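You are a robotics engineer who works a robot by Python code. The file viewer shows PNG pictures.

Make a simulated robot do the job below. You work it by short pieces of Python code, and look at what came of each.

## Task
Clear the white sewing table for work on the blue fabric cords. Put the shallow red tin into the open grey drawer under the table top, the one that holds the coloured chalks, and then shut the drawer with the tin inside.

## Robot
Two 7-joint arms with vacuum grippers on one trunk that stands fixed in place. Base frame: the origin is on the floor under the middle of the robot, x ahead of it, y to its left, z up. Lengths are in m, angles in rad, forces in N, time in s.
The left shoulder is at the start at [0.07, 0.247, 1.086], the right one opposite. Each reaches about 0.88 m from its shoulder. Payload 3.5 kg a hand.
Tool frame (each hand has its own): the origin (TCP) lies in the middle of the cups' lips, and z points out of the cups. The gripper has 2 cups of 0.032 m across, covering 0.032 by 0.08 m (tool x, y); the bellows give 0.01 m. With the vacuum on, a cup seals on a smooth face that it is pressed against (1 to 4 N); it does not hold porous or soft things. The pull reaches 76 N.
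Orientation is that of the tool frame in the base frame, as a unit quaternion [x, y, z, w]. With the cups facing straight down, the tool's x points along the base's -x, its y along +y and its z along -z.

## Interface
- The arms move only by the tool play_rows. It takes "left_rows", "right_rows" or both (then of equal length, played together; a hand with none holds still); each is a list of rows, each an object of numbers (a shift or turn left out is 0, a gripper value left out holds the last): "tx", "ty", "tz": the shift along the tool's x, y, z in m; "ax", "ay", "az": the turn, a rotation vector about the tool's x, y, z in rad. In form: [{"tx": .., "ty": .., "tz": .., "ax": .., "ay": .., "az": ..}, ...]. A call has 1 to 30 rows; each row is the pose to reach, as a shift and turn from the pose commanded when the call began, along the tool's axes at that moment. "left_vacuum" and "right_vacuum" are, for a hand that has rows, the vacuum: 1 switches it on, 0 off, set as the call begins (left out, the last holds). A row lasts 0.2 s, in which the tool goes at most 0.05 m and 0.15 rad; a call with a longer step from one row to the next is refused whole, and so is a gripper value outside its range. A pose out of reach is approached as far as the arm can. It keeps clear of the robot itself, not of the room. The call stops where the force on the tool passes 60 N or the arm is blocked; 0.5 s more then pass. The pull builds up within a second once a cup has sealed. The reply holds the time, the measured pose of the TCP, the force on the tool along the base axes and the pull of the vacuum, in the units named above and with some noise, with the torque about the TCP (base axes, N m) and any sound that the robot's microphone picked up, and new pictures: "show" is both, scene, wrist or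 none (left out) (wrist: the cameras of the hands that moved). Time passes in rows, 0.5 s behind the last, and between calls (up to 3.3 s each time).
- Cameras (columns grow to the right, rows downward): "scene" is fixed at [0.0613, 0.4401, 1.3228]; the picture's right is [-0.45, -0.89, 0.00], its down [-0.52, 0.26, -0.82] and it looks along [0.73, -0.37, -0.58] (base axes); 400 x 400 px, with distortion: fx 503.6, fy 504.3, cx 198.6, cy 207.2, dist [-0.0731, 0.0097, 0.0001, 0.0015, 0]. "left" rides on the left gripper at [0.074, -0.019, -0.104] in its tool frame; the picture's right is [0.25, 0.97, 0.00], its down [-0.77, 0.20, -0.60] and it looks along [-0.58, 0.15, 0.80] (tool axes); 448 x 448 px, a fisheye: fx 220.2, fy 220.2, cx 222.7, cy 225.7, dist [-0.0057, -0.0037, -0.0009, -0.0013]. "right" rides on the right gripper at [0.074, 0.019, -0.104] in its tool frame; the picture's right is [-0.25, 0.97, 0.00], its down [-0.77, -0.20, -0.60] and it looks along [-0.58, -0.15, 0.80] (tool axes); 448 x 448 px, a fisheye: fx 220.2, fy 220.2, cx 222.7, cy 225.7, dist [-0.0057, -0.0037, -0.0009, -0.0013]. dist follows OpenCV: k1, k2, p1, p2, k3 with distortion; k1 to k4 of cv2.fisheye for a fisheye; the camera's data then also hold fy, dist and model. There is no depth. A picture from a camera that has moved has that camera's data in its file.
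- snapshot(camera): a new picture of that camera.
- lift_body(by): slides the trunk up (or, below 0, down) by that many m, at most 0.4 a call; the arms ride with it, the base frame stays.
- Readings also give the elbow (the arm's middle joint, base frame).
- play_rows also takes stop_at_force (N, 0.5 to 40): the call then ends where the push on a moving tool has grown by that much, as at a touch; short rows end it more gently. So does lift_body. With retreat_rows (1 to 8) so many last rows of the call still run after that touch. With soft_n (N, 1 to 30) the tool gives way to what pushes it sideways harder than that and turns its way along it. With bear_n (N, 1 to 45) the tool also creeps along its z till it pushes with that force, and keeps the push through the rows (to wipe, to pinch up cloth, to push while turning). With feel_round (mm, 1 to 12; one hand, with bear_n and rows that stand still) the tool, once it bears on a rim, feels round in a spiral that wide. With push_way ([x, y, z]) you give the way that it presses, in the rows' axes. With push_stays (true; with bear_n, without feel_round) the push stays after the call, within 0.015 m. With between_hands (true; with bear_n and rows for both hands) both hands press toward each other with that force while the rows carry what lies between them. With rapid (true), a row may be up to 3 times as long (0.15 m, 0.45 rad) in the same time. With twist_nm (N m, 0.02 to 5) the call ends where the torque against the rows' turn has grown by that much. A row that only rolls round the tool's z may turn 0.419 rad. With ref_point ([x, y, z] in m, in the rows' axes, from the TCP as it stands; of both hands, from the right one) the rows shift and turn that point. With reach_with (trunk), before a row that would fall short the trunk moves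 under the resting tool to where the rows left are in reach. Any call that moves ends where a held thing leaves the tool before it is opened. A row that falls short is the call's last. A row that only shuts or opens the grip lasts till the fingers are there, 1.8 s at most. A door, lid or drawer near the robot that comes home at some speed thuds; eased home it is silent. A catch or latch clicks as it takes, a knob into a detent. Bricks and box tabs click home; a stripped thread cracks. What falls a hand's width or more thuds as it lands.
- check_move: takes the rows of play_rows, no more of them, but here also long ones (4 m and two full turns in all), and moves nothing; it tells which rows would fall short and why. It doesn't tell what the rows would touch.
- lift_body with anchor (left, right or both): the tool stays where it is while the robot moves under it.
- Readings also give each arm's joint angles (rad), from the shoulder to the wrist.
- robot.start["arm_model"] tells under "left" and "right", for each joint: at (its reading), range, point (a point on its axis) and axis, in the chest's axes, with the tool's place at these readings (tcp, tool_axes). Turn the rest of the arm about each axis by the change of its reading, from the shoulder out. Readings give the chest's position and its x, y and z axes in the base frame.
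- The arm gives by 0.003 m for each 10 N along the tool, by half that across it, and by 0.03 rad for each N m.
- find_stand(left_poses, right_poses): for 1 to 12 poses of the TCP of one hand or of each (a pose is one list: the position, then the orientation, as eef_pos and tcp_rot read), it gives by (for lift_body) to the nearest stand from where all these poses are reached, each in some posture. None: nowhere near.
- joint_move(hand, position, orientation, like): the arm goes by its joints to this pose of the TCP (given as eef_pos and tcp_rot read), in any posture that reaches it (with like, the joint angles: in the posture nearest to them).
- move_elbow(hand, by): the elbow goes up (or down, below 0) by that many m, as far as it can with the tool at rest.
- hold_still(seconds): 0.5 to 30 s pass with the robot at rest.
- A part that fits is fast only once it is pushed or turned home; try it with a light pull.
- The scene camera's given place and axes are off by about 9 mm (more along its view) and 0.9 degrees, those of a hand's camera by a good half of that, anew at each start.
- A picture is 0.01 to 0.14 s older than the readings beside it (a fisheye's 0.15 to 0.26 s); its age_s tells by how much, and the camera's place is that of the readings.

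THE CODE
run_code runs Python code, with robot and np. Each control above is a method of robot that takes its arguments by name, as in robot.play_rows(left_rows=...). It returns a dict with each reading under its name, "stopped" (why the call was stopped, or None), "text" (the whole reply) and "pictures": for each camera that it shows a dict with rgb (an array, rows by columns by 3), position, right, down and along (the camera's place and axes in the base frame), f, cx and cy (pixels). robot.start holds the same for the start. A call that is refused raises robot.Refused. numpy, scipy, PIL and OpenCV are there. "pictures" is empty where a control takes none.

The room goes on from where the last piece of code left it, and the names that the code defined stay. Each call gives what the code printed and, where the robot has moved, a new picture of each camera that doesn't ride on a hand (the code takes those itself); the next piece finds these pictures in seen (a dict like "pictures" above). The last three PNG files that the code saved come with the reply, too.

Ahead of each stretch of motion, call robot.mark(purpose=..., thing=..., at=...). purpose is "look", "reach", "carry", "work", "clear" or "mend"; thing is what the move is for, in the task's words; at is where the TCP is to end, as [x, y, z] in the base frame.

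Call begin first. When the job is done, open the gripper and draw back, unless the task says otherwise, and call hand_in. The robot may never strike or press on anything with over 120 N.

Request:
begin()

```text
The code runs in /workdir/runs/start0.
time: 0.0
left_eef_pos: [0.475, 0.3549, 1.0275]
left_tcp_rot: [0.0, 1.0, -0.001, 0.0]
left_force: [-0.1, 0.4, -0.1]
left_moment: [0.02, 0.01, -0.01]
left_pull: 0.1
left_joint angles: [2.817, 0.091, -0.241, 1.951, 0.012, -0.855, -0.265]
left_elbow: [0.2116, 0.2833, 1.4136]
right_eef_pos: [0.6235, -0.0522, 0.9949]
right_tcp_rot: [0.0, 1.0, 0.0, 0.0]
right_force: [0.3, 0.5, 0.0]
right_moment: [0.0, 0.01, -0.01]
right_pull: 0.0
right_joint angles: [2.337, -0.178, 0.422, 1.236, 0.391, -1.072, 0.073]
right_elbow: [0.3405, -0.1723, 1.3076]
trunk travel left (down, up): [-0.582, 0.258]
chest position: [-0.0007, -0.0001, 1.0863]
chest axes: [[1.0, 0.0, -0.0002], [0.0, 1.0, -0.0001], [0.0002, 0.0001, 1.0]]
at 0 s; pictures: scene
```

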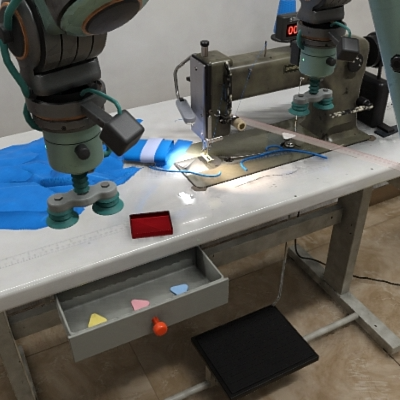

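```python
import cv2, json
from PIL import Image
print({k:(v if k!='pictures' else list(v.keys())) for k,v in robot.start.items()})
P={}
for c in ['scene','left','right']:
    r=robot.snapshot(camera=c)
    p=r['pictures'][c]; P[c]=p
    print(c,{k:v for k,v in p.items() if k!='rgb'})
    Image.fromarray(p['rgb']).resize((1200,1200),Image.LANCZOS).save(c+'.png')
```

```text
{'stopped': None, 'text': 'time: 0.0\nleft_eef_pos: [0.475, 0.3549, 1.0275]\nleft_tcp_rot: [0.0, 1.0, -0.001, 0.0]\nleft_force: [-0.1, 0.4, -0.1]\nleft_moment: [0.02, 0.01, -0.01]\nleft_pull: 0.1\nleft_joint angles: [2.817, 0.091, -0.241, 1.951, 0.012, -0.855, -0.265]\nleft_elbow: [0.2116, 0.2833, 1.4136]\nright_eef_pos: [0.6235, -0.0522, 0.9949]\nright_tcp_rot: [0.0, 1.0, 0.0, 0.0]\nright_force: [0.3, 0.5, 0.0]\nright_moment: [0.0, 0.01, -0.01]\nright_pull: 0.0\nright_joint angles: [2.337, -0.178, 0.422, 1.236, 0.391, -1.072, 0.073]\nright_elbow: [0.3405, -0.1723, 1.3076]\ntrunk travel left (down, up): [-0.582, 0.258]\nchest position: [-0.0007, -0.0001, 1.0863]\nchest axes: [[1.0, 0.0, -0.0002], [0.0, 1.0, -0.0001], [0.0002, 0.0001, 1.0]]', 'time': 0.0, 'left_eef_pos': [0.475, 0.3549, 1.0275], 'left_tcp_rot': [0.0, 1.0, -0.001, 0.0], 'left_force': [-0.1, 0.4, -0.1], 'left_moment': [0.02, 0.01, -0.01], 'left_pull': 0.1, 'left_joint angles': [2.817, 0.091, -0.241, 1.951, 0.012, -0.855, -0.265], 'left_elbow': [0.2116, 0.2833, 1.4136], 'right_eef_pos': [0.6235, -0.0522, 0.9949], 'right_tcp_rot': [0.0, 1.0, 0.0, 0.0], 'right_force': [0.3, 0.5, 0.0], 'right_moment': [0.0, 0.01, -0.01], 'right_pull': 0.0, 'right_joint angles': [2.337, -0.178, 0.422, 1.236, 0.391, -1.072, 0.073], 'right_elbow': [0.3405, -0.1723, 1.3076], 'trunk travel left (down, up)': [-0.582, 0.258], 'chest position': [-0.0007, -0.0001, 1.0863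], 'chest axes': [[1.0, 0.0, -0.0002], [0.0, 1.0, -0.0001], [0.0002, 0.0001, 1.0]], 'pictures': ['scene', 'right', 'left'], 'arm_model': {'left': {'at': [2.81783, 0.09111, -0.24086, 1.95128, 0.01187, -0.85434, -0.26599], 'range': [[-1.15192, 2.96706], [-0.40143, 2.56563], [-2.56563, 2.56563], [0.03491, 2.51327], [-1.46608, 1.46608], [-2.00713, 2.00713], [-3.00197, 3.00197]], 'point': [[0.0698, 0.1741, 0.0001], [0.0698, 0.2466, 0.0001], [0.1038, 0.2563, 0.1013], [0.2114, 0.2864, 0.3272], [0.4182, 0.3396, 0.1825], [0.4747, 0.355, 0.1315], [0.4747, 0.355, 0.0765]], 'axis': [[0.0, -1.0, -0.0001], [-0.9481, 0.0, 0.318], [-0.3167, -0.0908, -0.9442], [-0.2542, 0.9671, -0.0078], [0.6335, 0.1725, 0.7543], [0.2629, -0.9648, -0.0001], [-0.0002, -0.0001, 1.0]], 'slides': [False, False, False, False, False, False, False], 'tcp': [0.4748, 0.355, -0.0585], 'tool_axes': [[-1.0, 0.0, -0.0002], [0.0, 1.0, 0.0001], [0.0002, 0.0001, -1.0]]}, 'right': {'at': [2.33787, -0.17872, 0.4222, 1.23534, 0.39078, -1.07111, 0.0733], 'range': [[-1.15192, 2.96706], [-0.40143, 2.56563], [-2.56563, 2.56563], [0.03491, 2.51327], [-1.46608, 1.46608], [-2.00713, 2.00713], [-3.00197, 3.00197]], 'point': [[0.0698, -0.1743, 0.0001], [0.0698, -0.2468, 0.0001], [0.1457, -0.2278, 0.0733], [0.3409, -0.1708, 0.2221], [0.5559, -0.0572, 0.136], [0.6239, -0.0522, 0.0988], [0.6239, -0.0522, 0.0438]], 'axis': [[0.0, -1.0, -0.0001], [0.6941, 0.0001, -0.7198], [0.7084, 0.1778, 0.6831], [-0.4012, 0.8976, 0.1825], [-0.4777, -0.0351, -0.8778], [0.0732, -0.9973, 0.0], [0.0002, 0.0, -1.0]], 'slides': [False, False, False, False, False, False, False], 'tcp': [0.624, -0.0522, -0.0912], 'tool_axes': [[-1.0, 0.0, -0.0002], [0.0, 1.0, 0.0], [0.0002, 0.0, -1.0]]}}}
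scene {'position': array([0.0613, 0.4401, 1.3228]), 'right': array([-0.4509, -0.8926,  0.    ]), 'down': array([-0.517 ,  0.2611, -0.8152]), 'along': array([ 0.7277, -0.3675, -0.5792]), 'f': 503.6, 'cx': 198.6, 'cy': 207.2, 'fy': 504.3, 'dist': array([-0.0731,  0.0097,  0.0001,  0.0015,  0.    ]), 'model': 'radial', 'age_s': 0.102}
left {'position': array([0.4007, 0.3363, 1.1311]), 'right': array([-0.2533,  0.9674,  0.0019]), 'down': array([0.7714, 0.2008, 0.604 ]), 'along': array([ 0.5838,  0.1544, -0.7971]), 'f': 220.2, 'cx': 222.7, 'cy': 225.7, 'fy': 220.2, 'dist': array([-0.0057, -0.0037, -0.0009, -0.0013]), 'model': 'fisheye', 'age_s': 0.244}
right {'position': array([ 0.5486, -0.0325,  1.0992]), 'right': array([2.537e-01, 9.673e-01, 1.000e-04]), 'down': array([ 0.7699, -0.202 ,  0.6054]), 'along': array([ 0.5856, -0.1535, -0.7959]), 'f': 220.2, 'cx': 222.7, 'cy': 225.7, 'fy': 220.2, 'dist': array([-0.0057, -0.0037, -0.0009, -0.0013]), 'model': 'fisheye', 'age_s': 0.234}
at 0 s; pictures: scene.png, left.png, right.png
```

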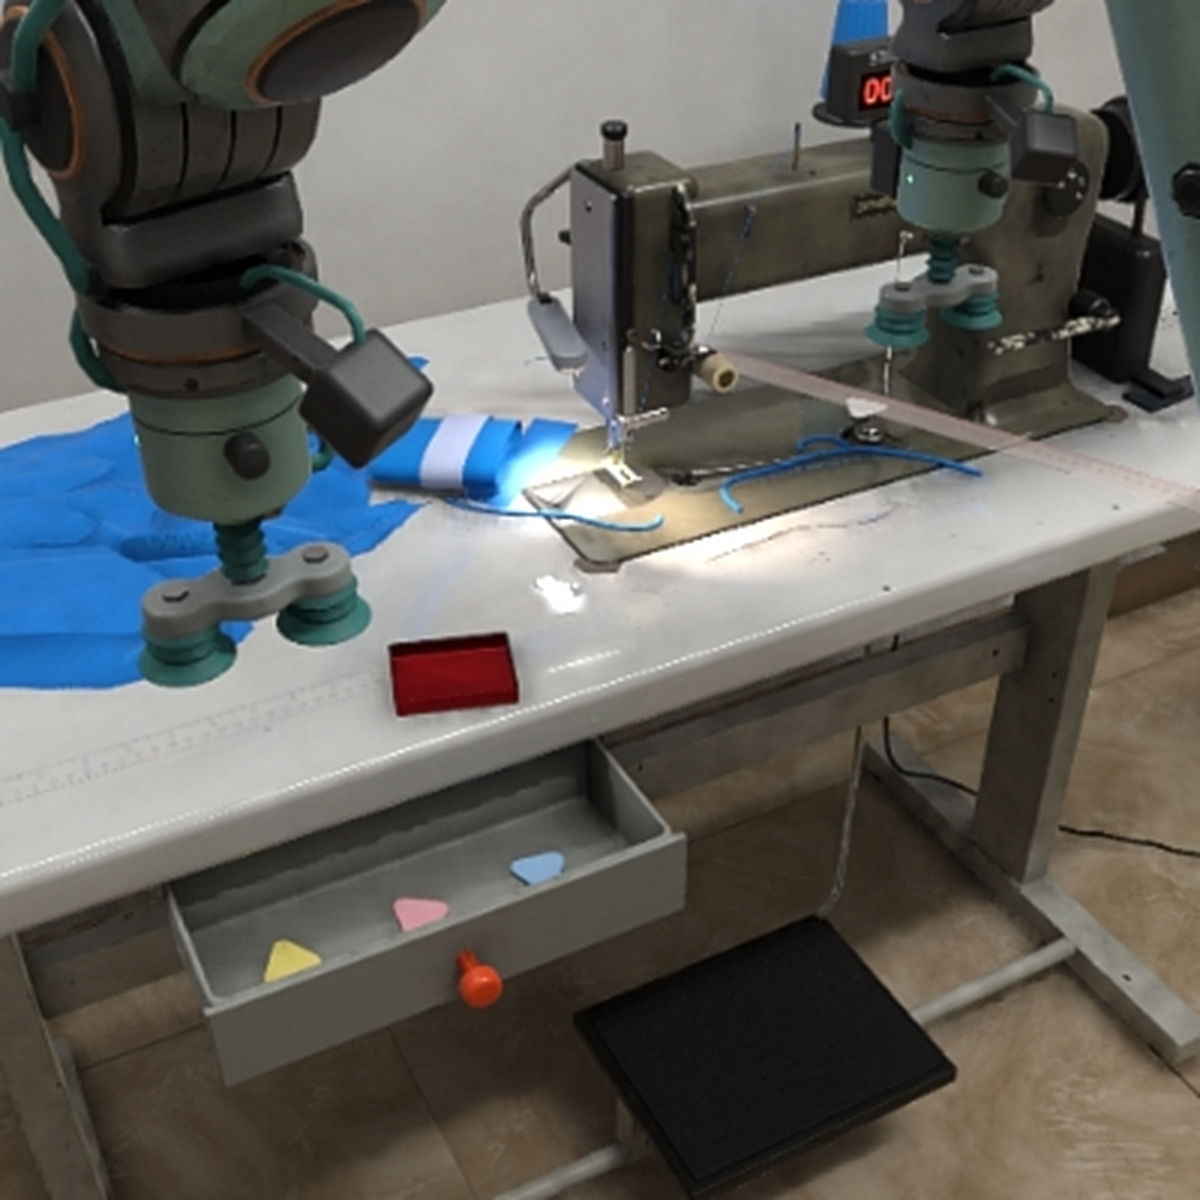

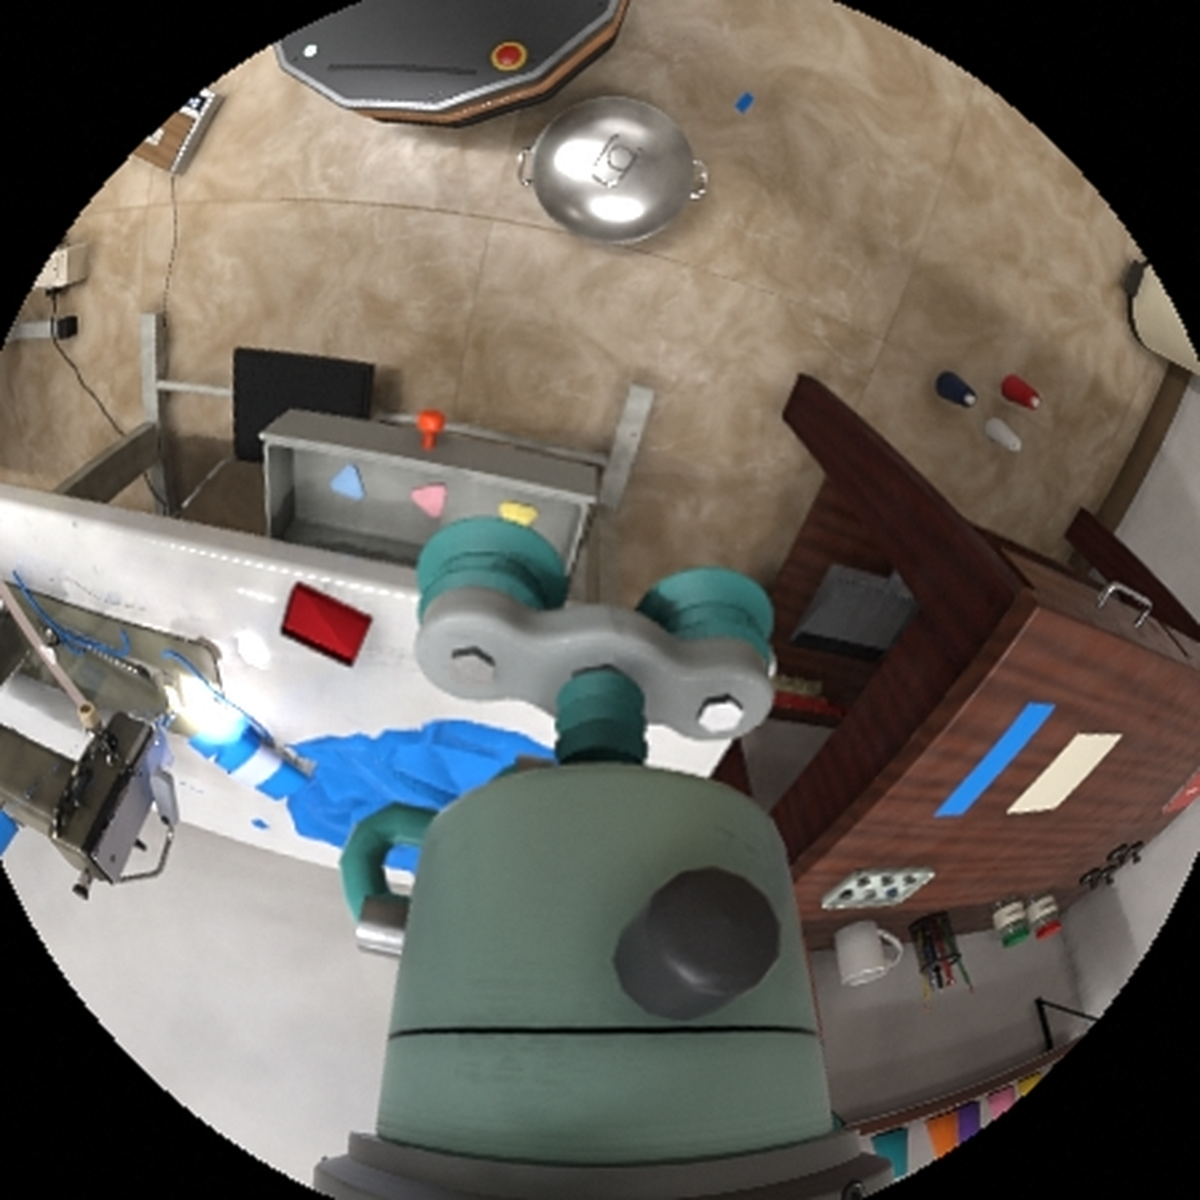

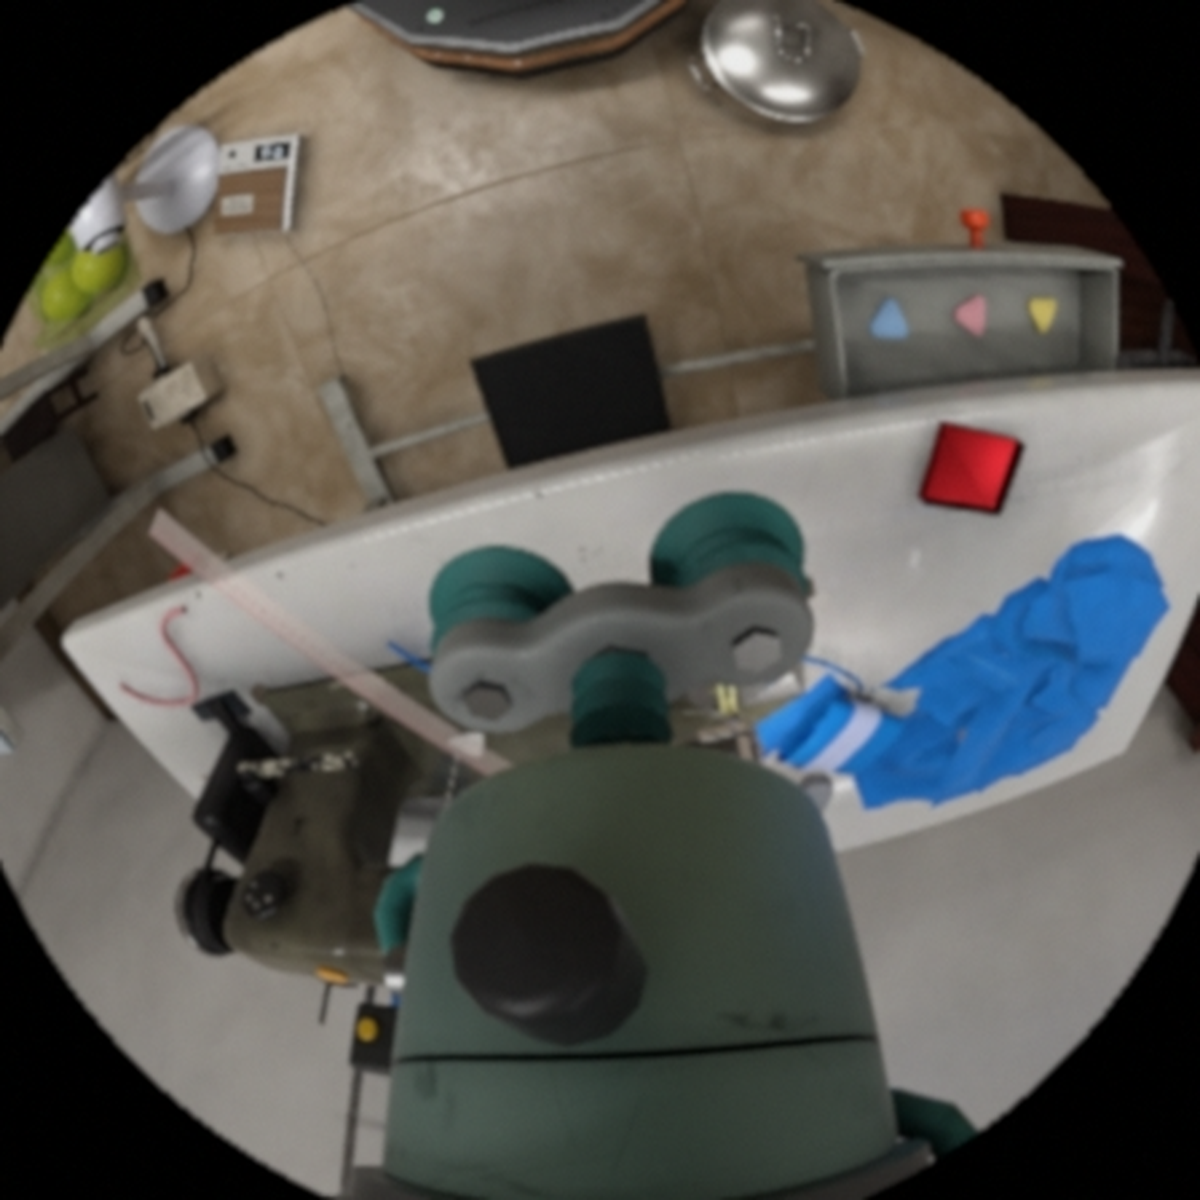

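```python
from scipy.spatial.transform import Rotation as R
from PIL import ImageDraw
def avg_snap(c,n=6):
    ps=[robot.snapshot(camera=c)['pictures'][c] for _ in range(n)]
    p=dict(ps[-1]); p['rgb']=np.mean([q['rgb'].astype(float) for q in ps],0).round().astype(np.uint8)
    for k in ['position','right','down','along']:
        p[k]=np.mean([q[k] for q in ps],0)
    return p
def KD(p):
    return np.array([[p['f'],0,p['cx']],[0,p['fy'],p['cy']],[0,0,1.]]),np.array(p['dist'],float)
def ray(p,uv):
    K,D=KD(p); a=np.array(uv,float).reshape(1,1,2)
    if p['model']=='fisheye':
        xd=(uv[0]-p['cx'])/p['f']; yd=(uv[1]-p['cy'])/p['fy']; td=np.hypot(xd,yd); t=td
        for _ in range(20): t=td/(1+D[0]*t**2+D[1]*t**4+D[2]*t**6+D[3]*t**8)
        v=np.array([np.sin(t)*xd/td,np.sin(t)*yd/td,np.cos(t)])
    else:
        x=cv2.undistortPoints(a,K,D).ravel(); v=np.array([x[0],x[1],1.])
    d=v[0]*p['right']+v[1]*p['down']+v[2]*p['along']
    return np.array(p['position']),d/np.linalg.norm(d)
def proj(p,X):
    K,D=KD(p); X=np.atleast_2d(X)-p['position']
    c=np.stack([X@p['right'],X@p['down'],X@p['along']],1)
    if p['model']=='fisheye':
        r=np.hypot(c[:,0],c[:,1]); t=np.arctan2(r,c[:,2]); td=t*(1+D[0]*t**2+D[1]*t**4+D[2]*t**6+D[3]*t**8)
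        return np.stack([p['cx']+p['f']*td*c[:,0]/r,p['cy']+p['fy']*td*c[:,1]/r],1)
    return cv2.projectPoints(c,np.zeros(3),np.zeros(3),K,D)[0].reshape(-1,2)
def tri(obs):
    A=np.zeros((3,3));b=np.zeros(3)
    for p,uv in obs:
        o,d=ray(p,uv); M=np.eye(3)-np.outer(d,d);A+=M;b+=M@o
    X=np.linalg.solve(A,b)
    return X,[np.round(proj(p,X)[0]-uv,1).tolist() for p,uv in obs]
def onz(p,uv,z):
    o,d=ray(p,uv); return o+d*(z-o[2])/d[2]
def crop(p,x0,y0,x1,y1,name,s=None,marks=None,gamma=1.0,step=10):
    s=s or int(1200/max(x1-x0,y1-y0))
    a=p['rgb'][y0:y1,x0:x1]
    a=(255*(a/255.)**gamma).astype(np.uint8)
    im=Image.fromarray(a).resize(((x1-x0)*s,(y1-y0)*s),Image.BICUBIC)
    d=ImageDraw.Draw(im)
    for x in range((x0//step+1)*step,x1,step):
        X=(x-x0+.5)*s; d.line([(X,0),(X,10)],fill=(255,255,0)); d.text((X+2,10),str(x),fill=(255,255,0))
    for y in range((y0//step+1)*step,y1,step):
        Y=(y-y0+.5)*s; d.line([(0,Y),(10,Y)],fill=(255,255,0)); d.text((12,Y-5),str(y),fill=(255,255,0))
    if marks is not None:
        for m in marks:
            X=(m[0]-x0+.5)*s;Y=(m[1]-y0+.5)*s
            d.ellipse([X-2,Y-2,X+2,Y+2],fill=(0,255,0))
    im.save(name); print(name,'origin',x0,y0,'scale',s)
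P={c:avg_snap(c) for c in ['scene','left','right']}
crop(P['scene'],120,195,180,255,'a.png',gamma=0.7)
crop(P['left'],95,205,145,255,'b.png',gamma=0.7)
crop(P['right'],338,150,388,200,'c.png',gamma=0.7)
```

```text
a.png origin 120 195 scale 20
b.png origin 95 205 scale 24
c.png origin 338 150 scale 24
at 0 s; pictures: a.png, b.png, c.png
```

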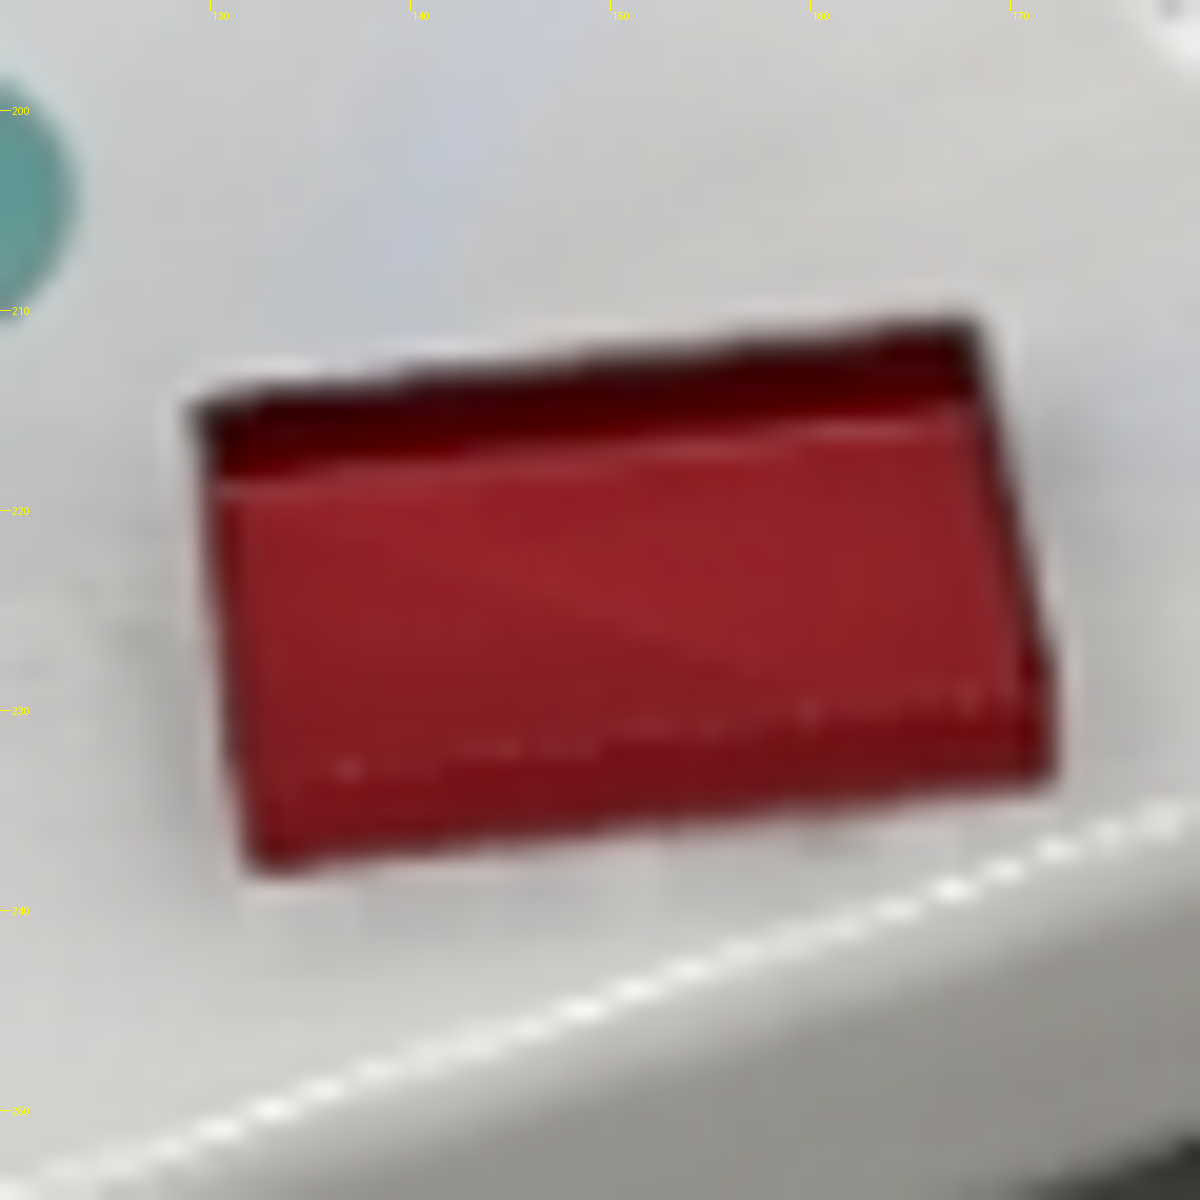

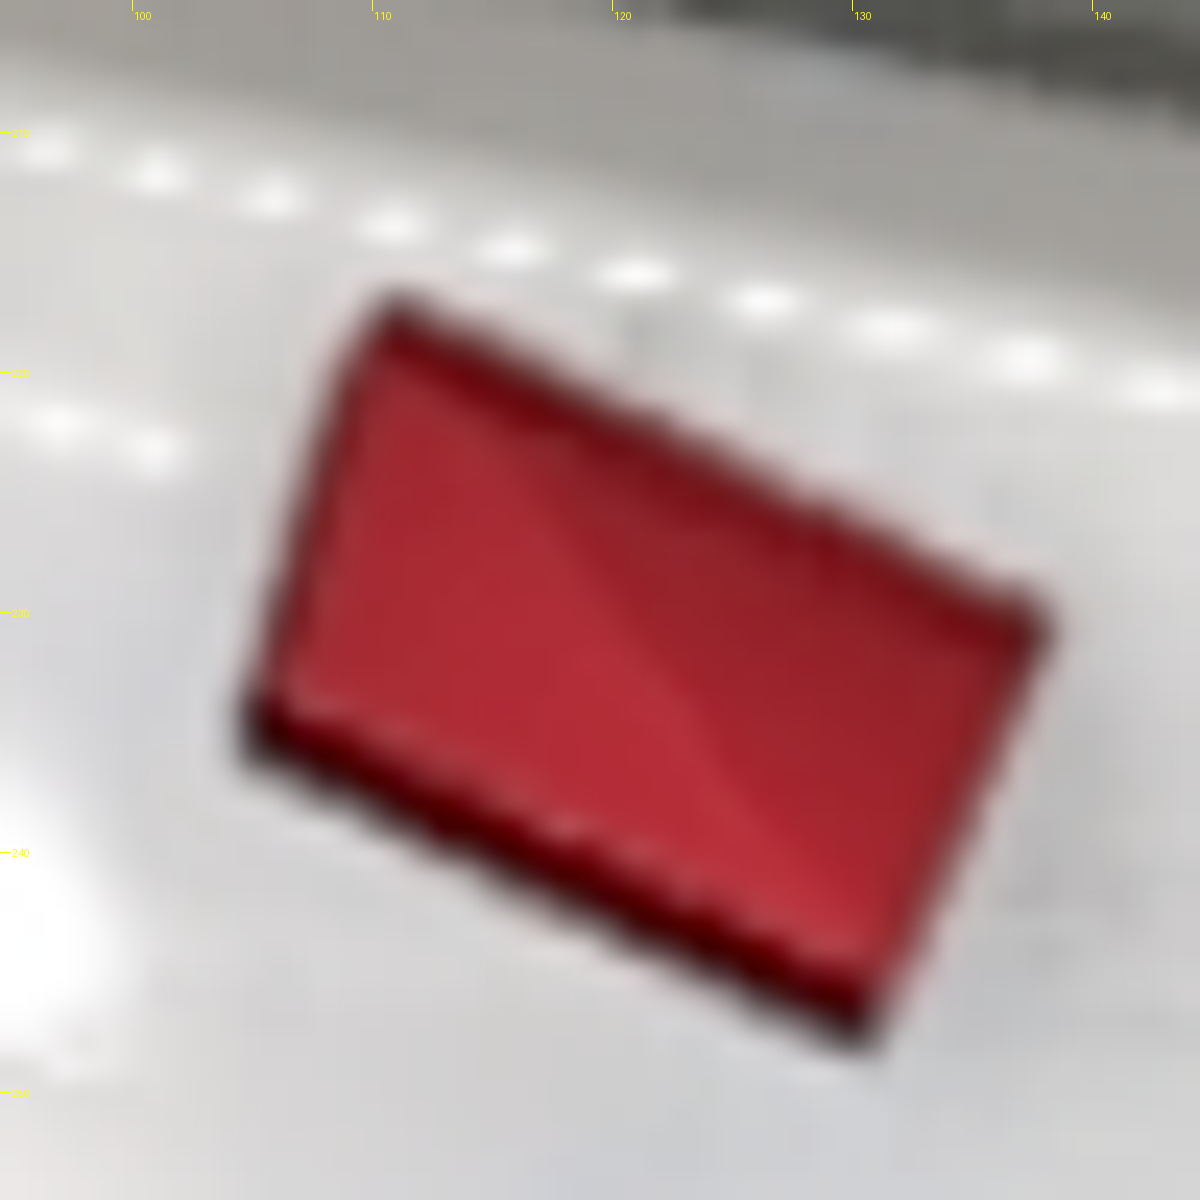

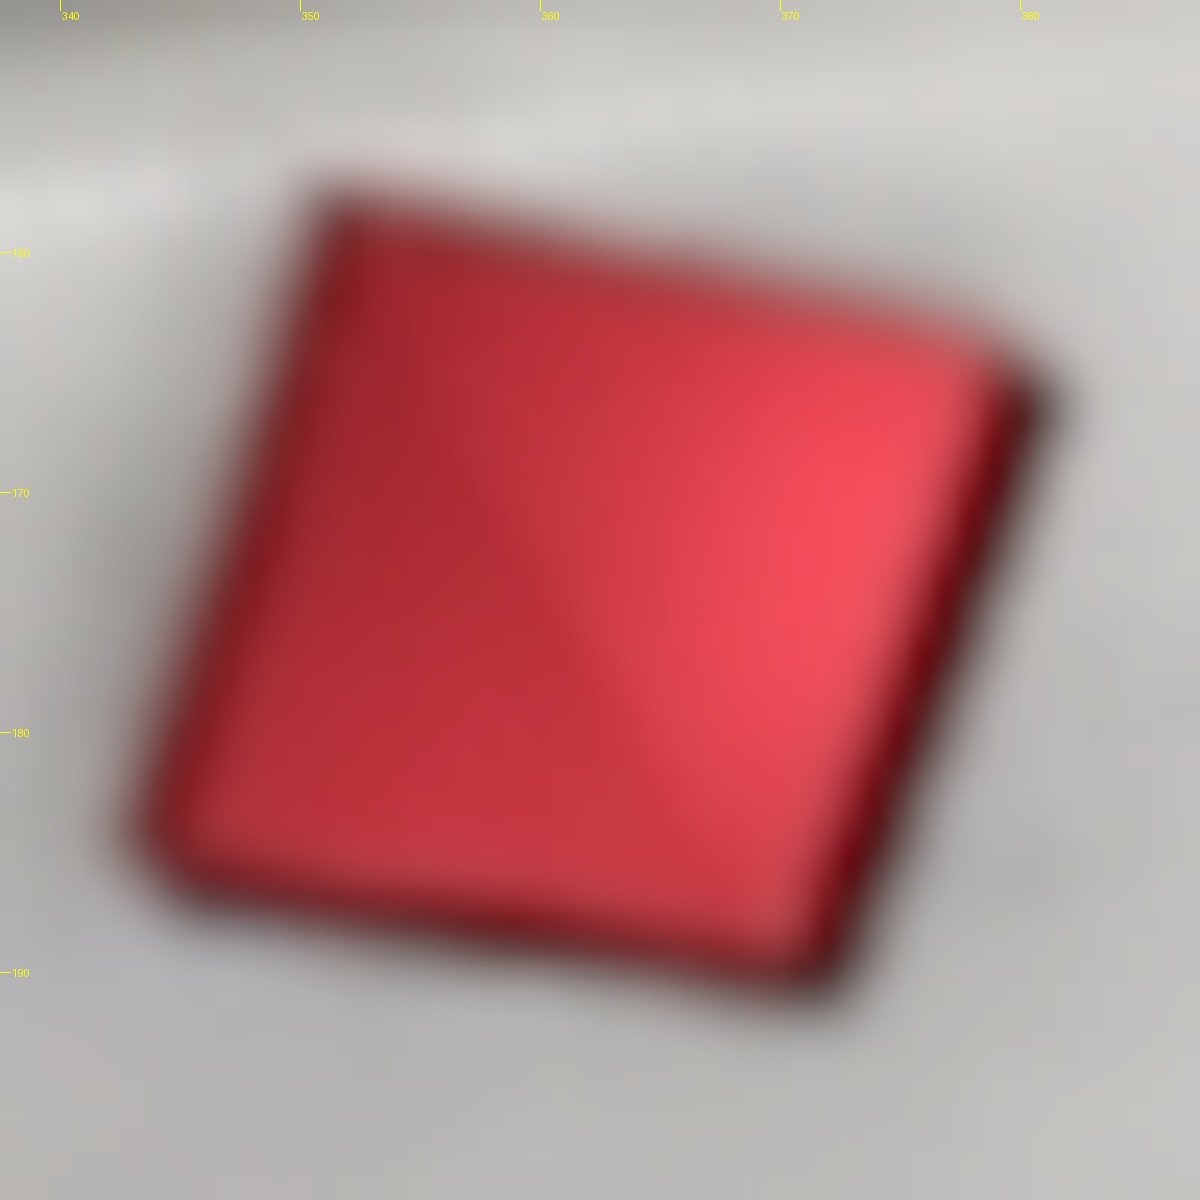

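```python
S,L,Rr=P['scene'],P['left'],P['right']
print(tri([(S,(128.6,214.2)),(L,(130.8,248.8)),(Rr,(372.6,191.8))]))
print(tri([(S,(168.3,210.2)),(L,(104.3,236.2)),(Rr,(345.5,187.5))]))
print(tri([(S,(172.4,233.6)),(L,(110.6,216.2)),(Rr,(350.5,157))]))
print(tri([(S,(131.3,233.3)),(L,(138.6,231)),(Rr,(381.8,165.8))]))
crop(S,45,235,245,375,'a.png',gamma=0.8)
crop(L,90,140,235,235,'b.png',gamma=0.8)
crop(Rr,290,65,430,165,'c.png',gamma=0.8)
```

```text
(array([0.78567271, 0.2141807 , 0.77283401]), [[2.4, 1.0], [1.0, 0.4], [0.8, 1.2]])
(array([0.76148167, 0.14582998, 0.7755801 ]), [[1.7, 0.9], [0.6, 0.3], [0.9, 1.0]])
(array([0.70754611, 0.16177244, 0.76399046]), [[2.1, 1.0], [0.6, 0.4], [1.0, 1.1]])
(array([0.7294289 , 0.23135816, 0.77167097]), [[1.8, 2.1], [0.2, 1.7], [0.6, 0.3]])
a.png origin 45 235 scale 6
b.png origin 90 140 scale 8
c.png origin 290 65 scale 8
at 0 s; pictures: a.png, b.png, c.png
```

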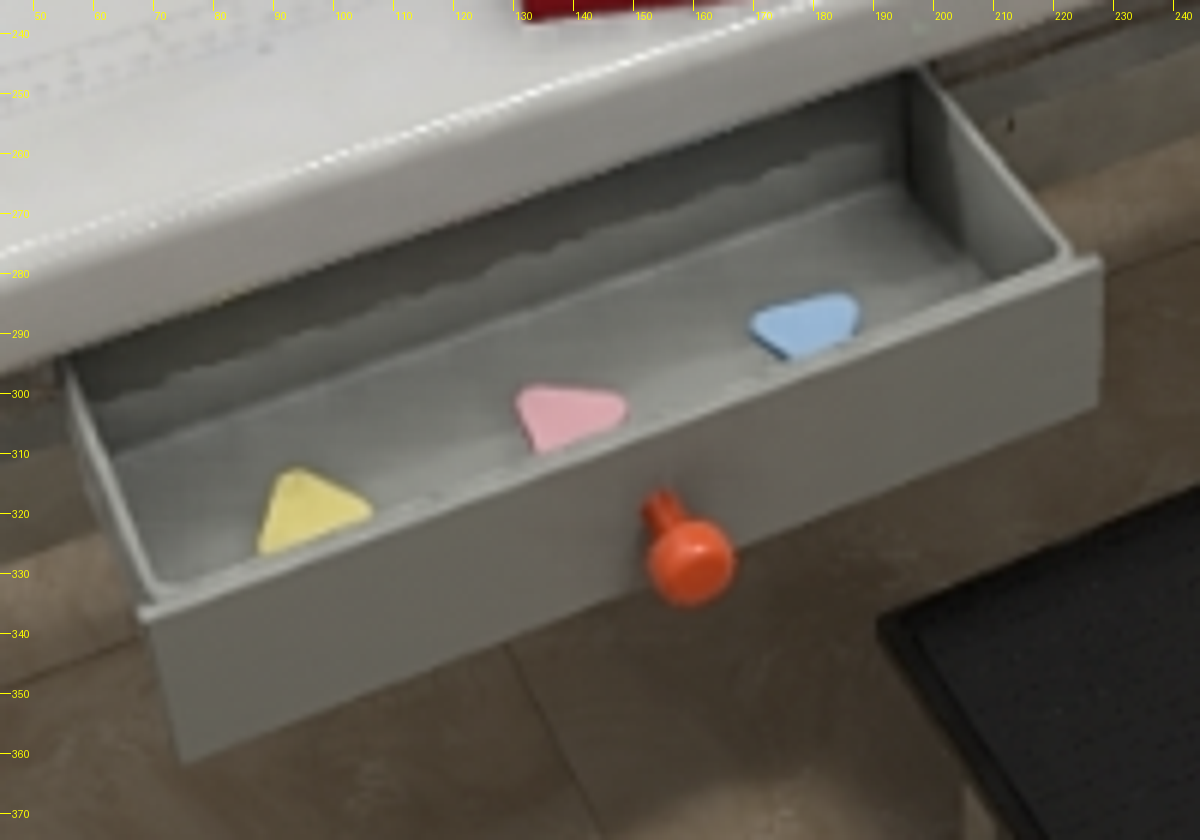

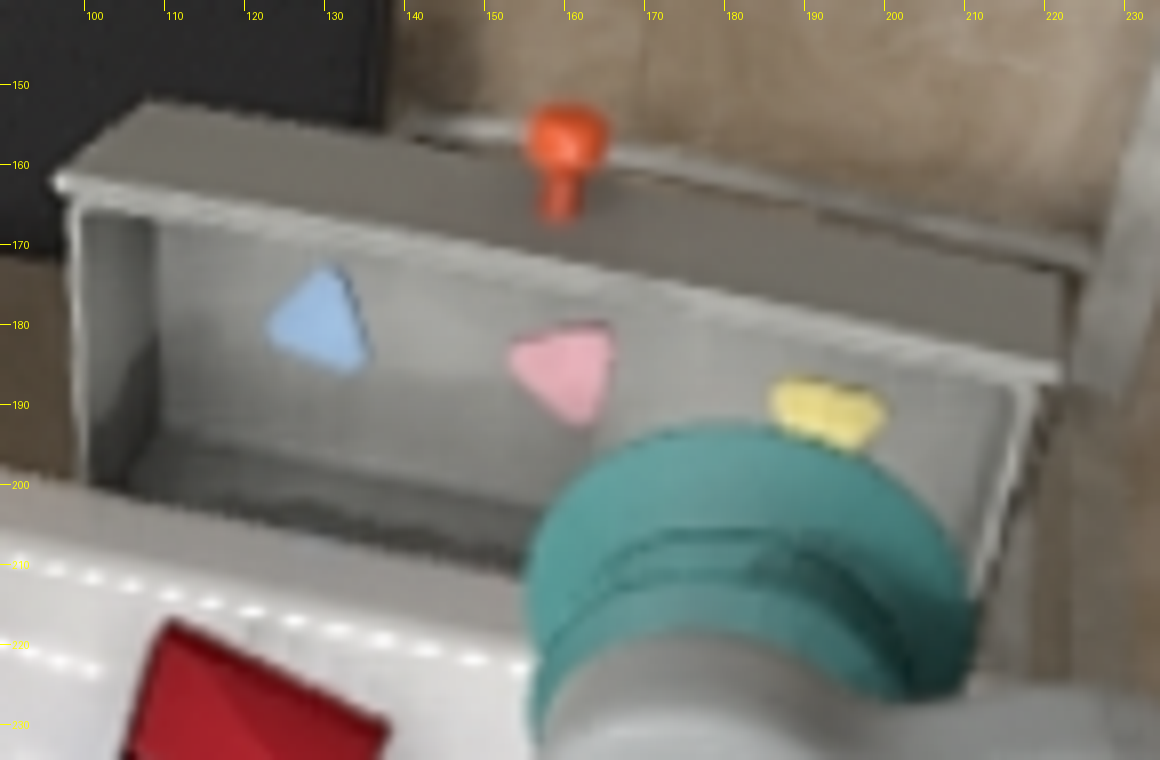

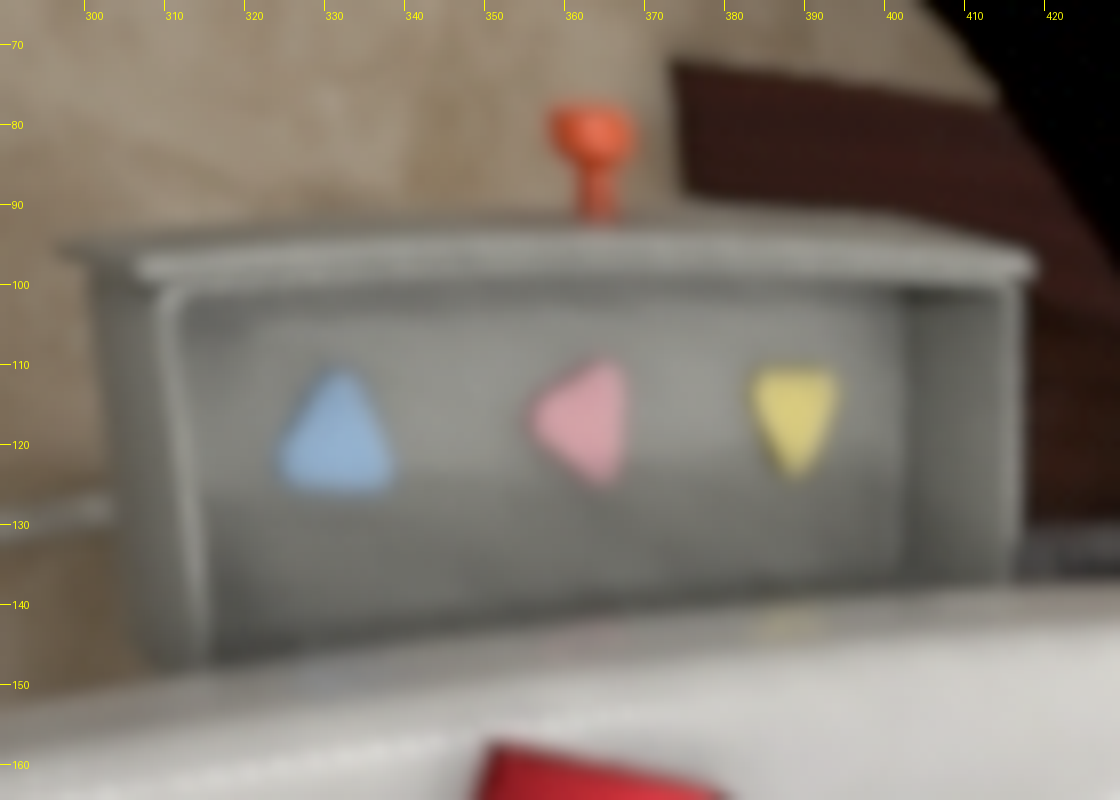

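```python
np.set_printoptions(precision=4,suppress=True)
print('front L top',tri([(S,(67.5,337.3)),(L,(222,185.5)),(Rr,(419,96.5))]))
print('front R top',tri([(S,(228.3,278.5)),(L,(96,161.5)),(Rr,(306.5,97))]))
print('front R bot',tri([(S,(227.6,301.7)),(L,(108,152)),(Rr,(296.5,94.7))]))
print('front L bot',tri([(S,(74.7,361.7)),(L,(222,173.5))]))
print('blue',tri([(S,(179,288)),(L,(129.5,180)),(Rr,(331.5,119.5))]))
print('pink',tri([(S,(138.5,303.5)),(L,(160.3,185.5)),(Rr,(363,117.3))]))
print('yellow',tri([(S,(95.5,319.8)),(Rr,(389,116))]))
print('knob',tri([(S,(159.8,328.2)),(L,(160.3,156.7)),(Rr,(363.6,81.3))]))
print('back R floor',tri([(S,(195.5,264.5)),(L,(109.5,192.5))]))
crop(S,35,160,135,240,'a.png',gamma=0.8)
crop(S,275,70,345,130,'b.png',gamma=0.8)
crop(L,145,180,305,300,'c.png',gamma=0.8)
```

```text
front L top (array([0.5997, 0.3892, 0.7215]), [[1.6, 0.5], [0.7, -0.0], [0.5, 0.8]])
front R top (array([0.6013, 0.1053, 0.7204]), [[2.5, 1.2], [0.2, -0.1], [2.1, 1.8]])
front R bot (array([0.601 , 0.1055, 0.6625]), [[2.0, 1.8], [-0.5, 0.4], [1.8, 1.2]])
front L bot (array([0.5984, 0.3883, 0.6644]), [[0.8, 0.1], [0.4, 0.3]])
blue (array([0.6605, 0.172 , 0.6727]), [[2.6, 2.2], [-0.1, 0.4], [1.9, 1.7]])
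pink (array([0.66  , 0.2519, 0.6719]), [[2.1, 1.6], [0.2, 0.6], [1.1, 1.0]])
yellow (array([0.6602, 0.3323, 0.6702]), [[1.4, 1.3], [0.9, 1.1]])
knob (array([0.5774, 0.247 , 0.6921]), [[1.6, 0.7], [0.3, -0.1], [0.9, 1.0]])
back R floor (array([0.6944, 0.1258, 0.6899]), [[0.5, -0.4], [0.4, -0.0]])
a.png origin 35 160 scale 12
b.png origin 275 70 scale 17
c.png origin 145 180 scale 7
at 0 s; pictures: a.png, b.png, c.png
```

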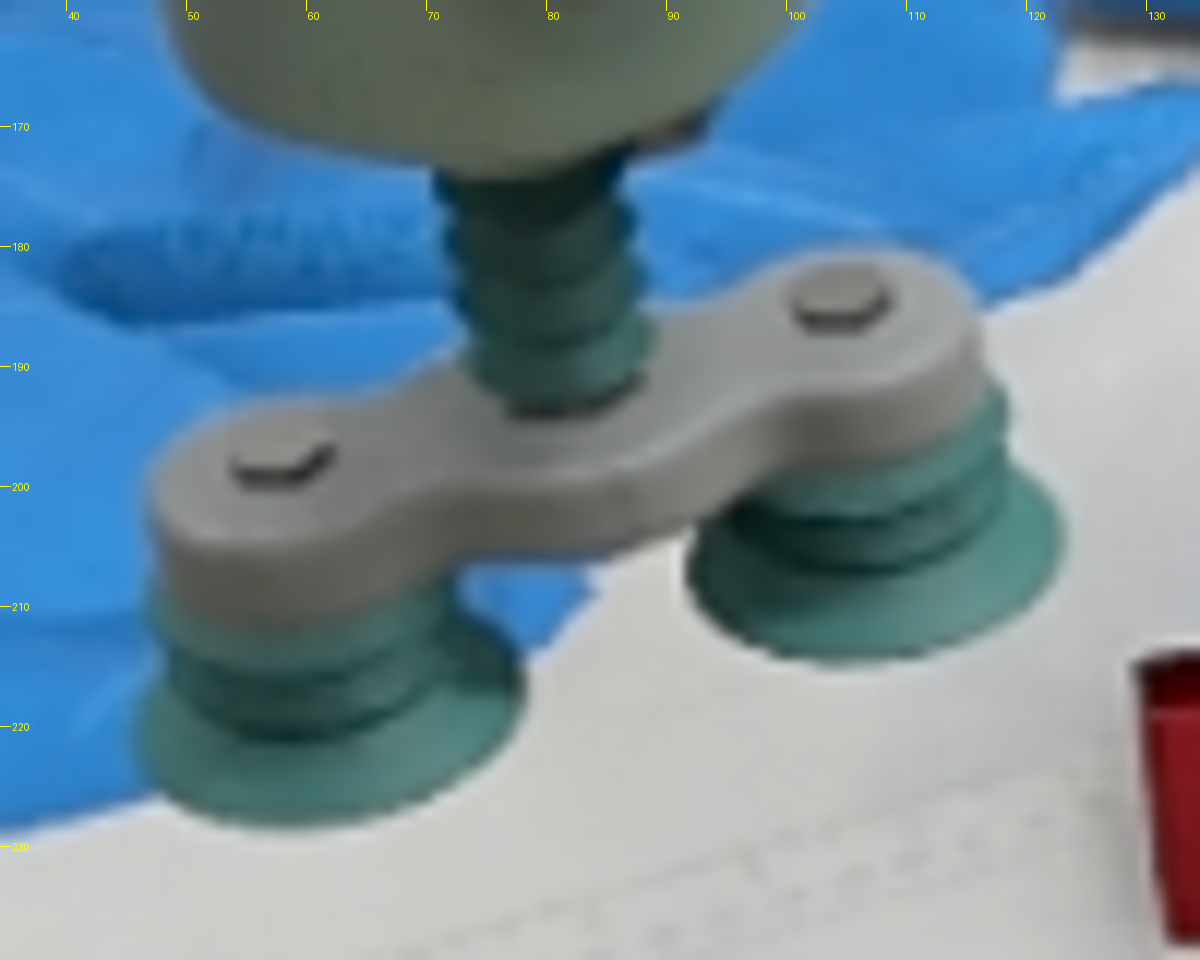

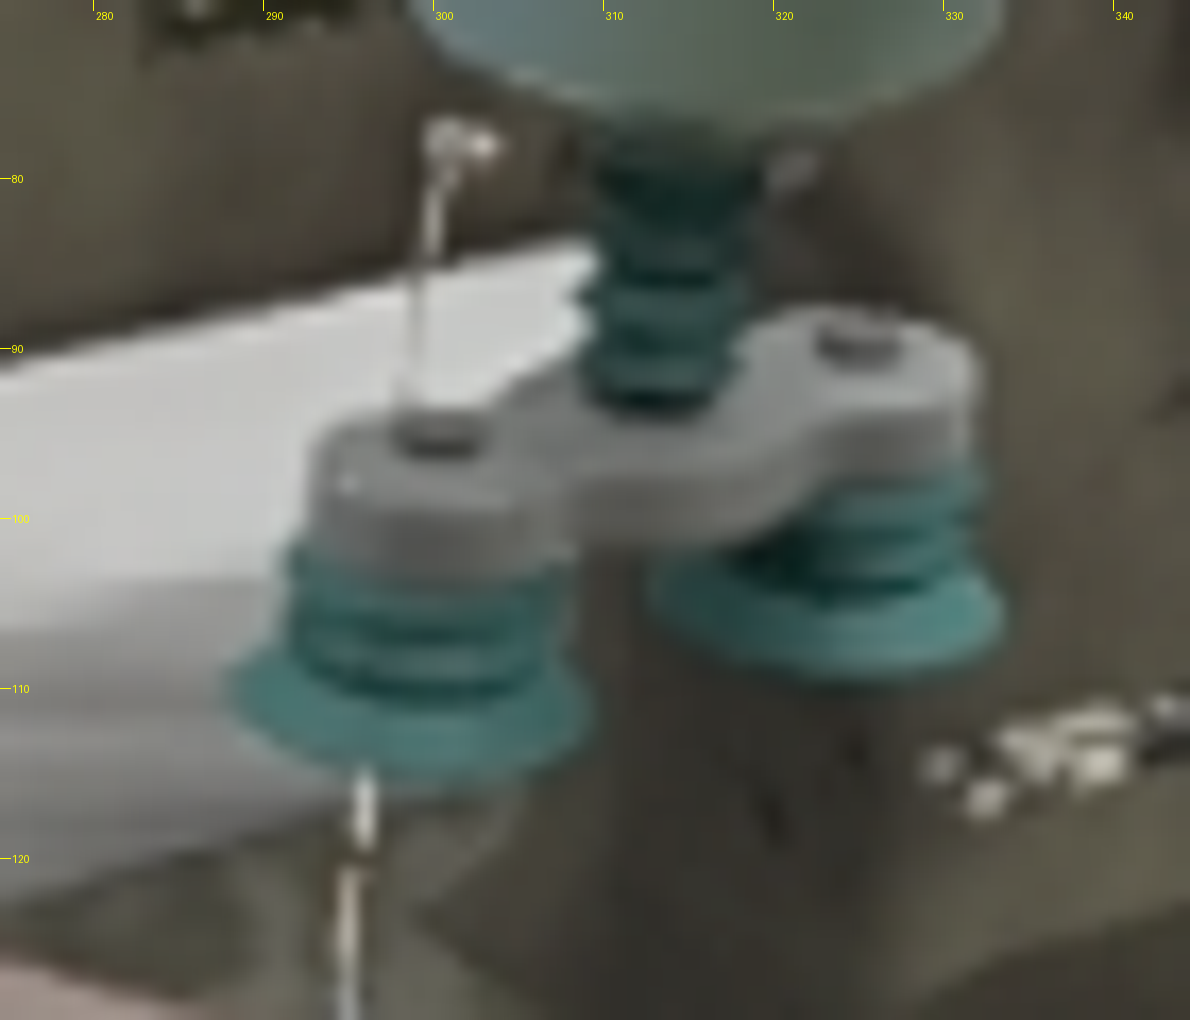

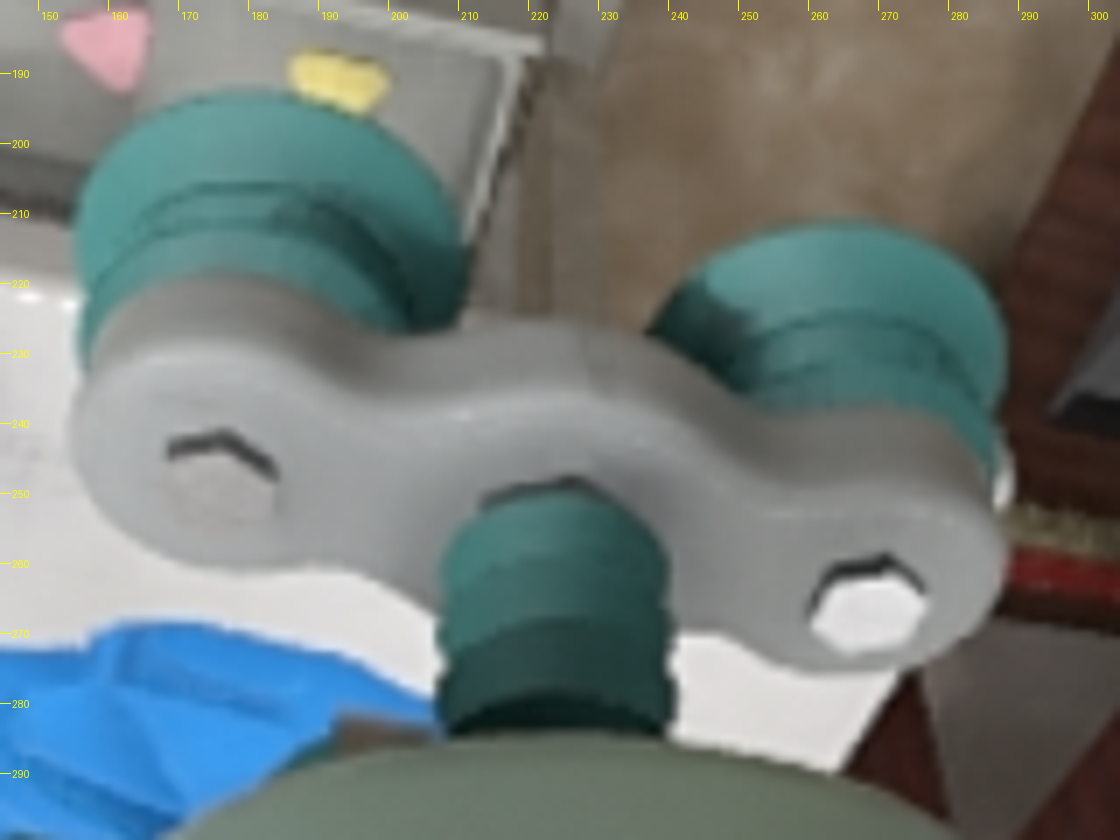

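```python
st=robot.start
def pose(r,h): return np.array(r[h+'_eef_pos']),R.from_quat(r[h+'_tcp_rot']).as_matrix()
th=np.linspace(0,2*np.pi,36,endpoint=False)
def cups(pos,Rm):
    return np.concatenate([pos+(Rm@np.stack([.016*np.cos(th),s*.024+.016*np.sin(th),0*th])).T for s in(1,-1)])
r=robot.snapshot(camera='scene'); print(r['text'])
crop(S,35,160,135,240,'a.png',gamma=0.8,marks=proj(S,cups(*pose(st,'left'))))
crop(Rr,150,175,310,295,'b.png',gamma=0.7,marks=proj(Rr,cups(*pose(st,'right'))))
crop(L,145,180,305,300,'c.png',gamma=0.8,marks=proj(L,cups(*pose(st,'left'))))
```

```text
taken
a.png origin 35 160 scale 12
b.png origin 150 175 scale 7
c.png origin 145 180 scale 7
at 0 s; pictures: a.png, b.png, c.png
```

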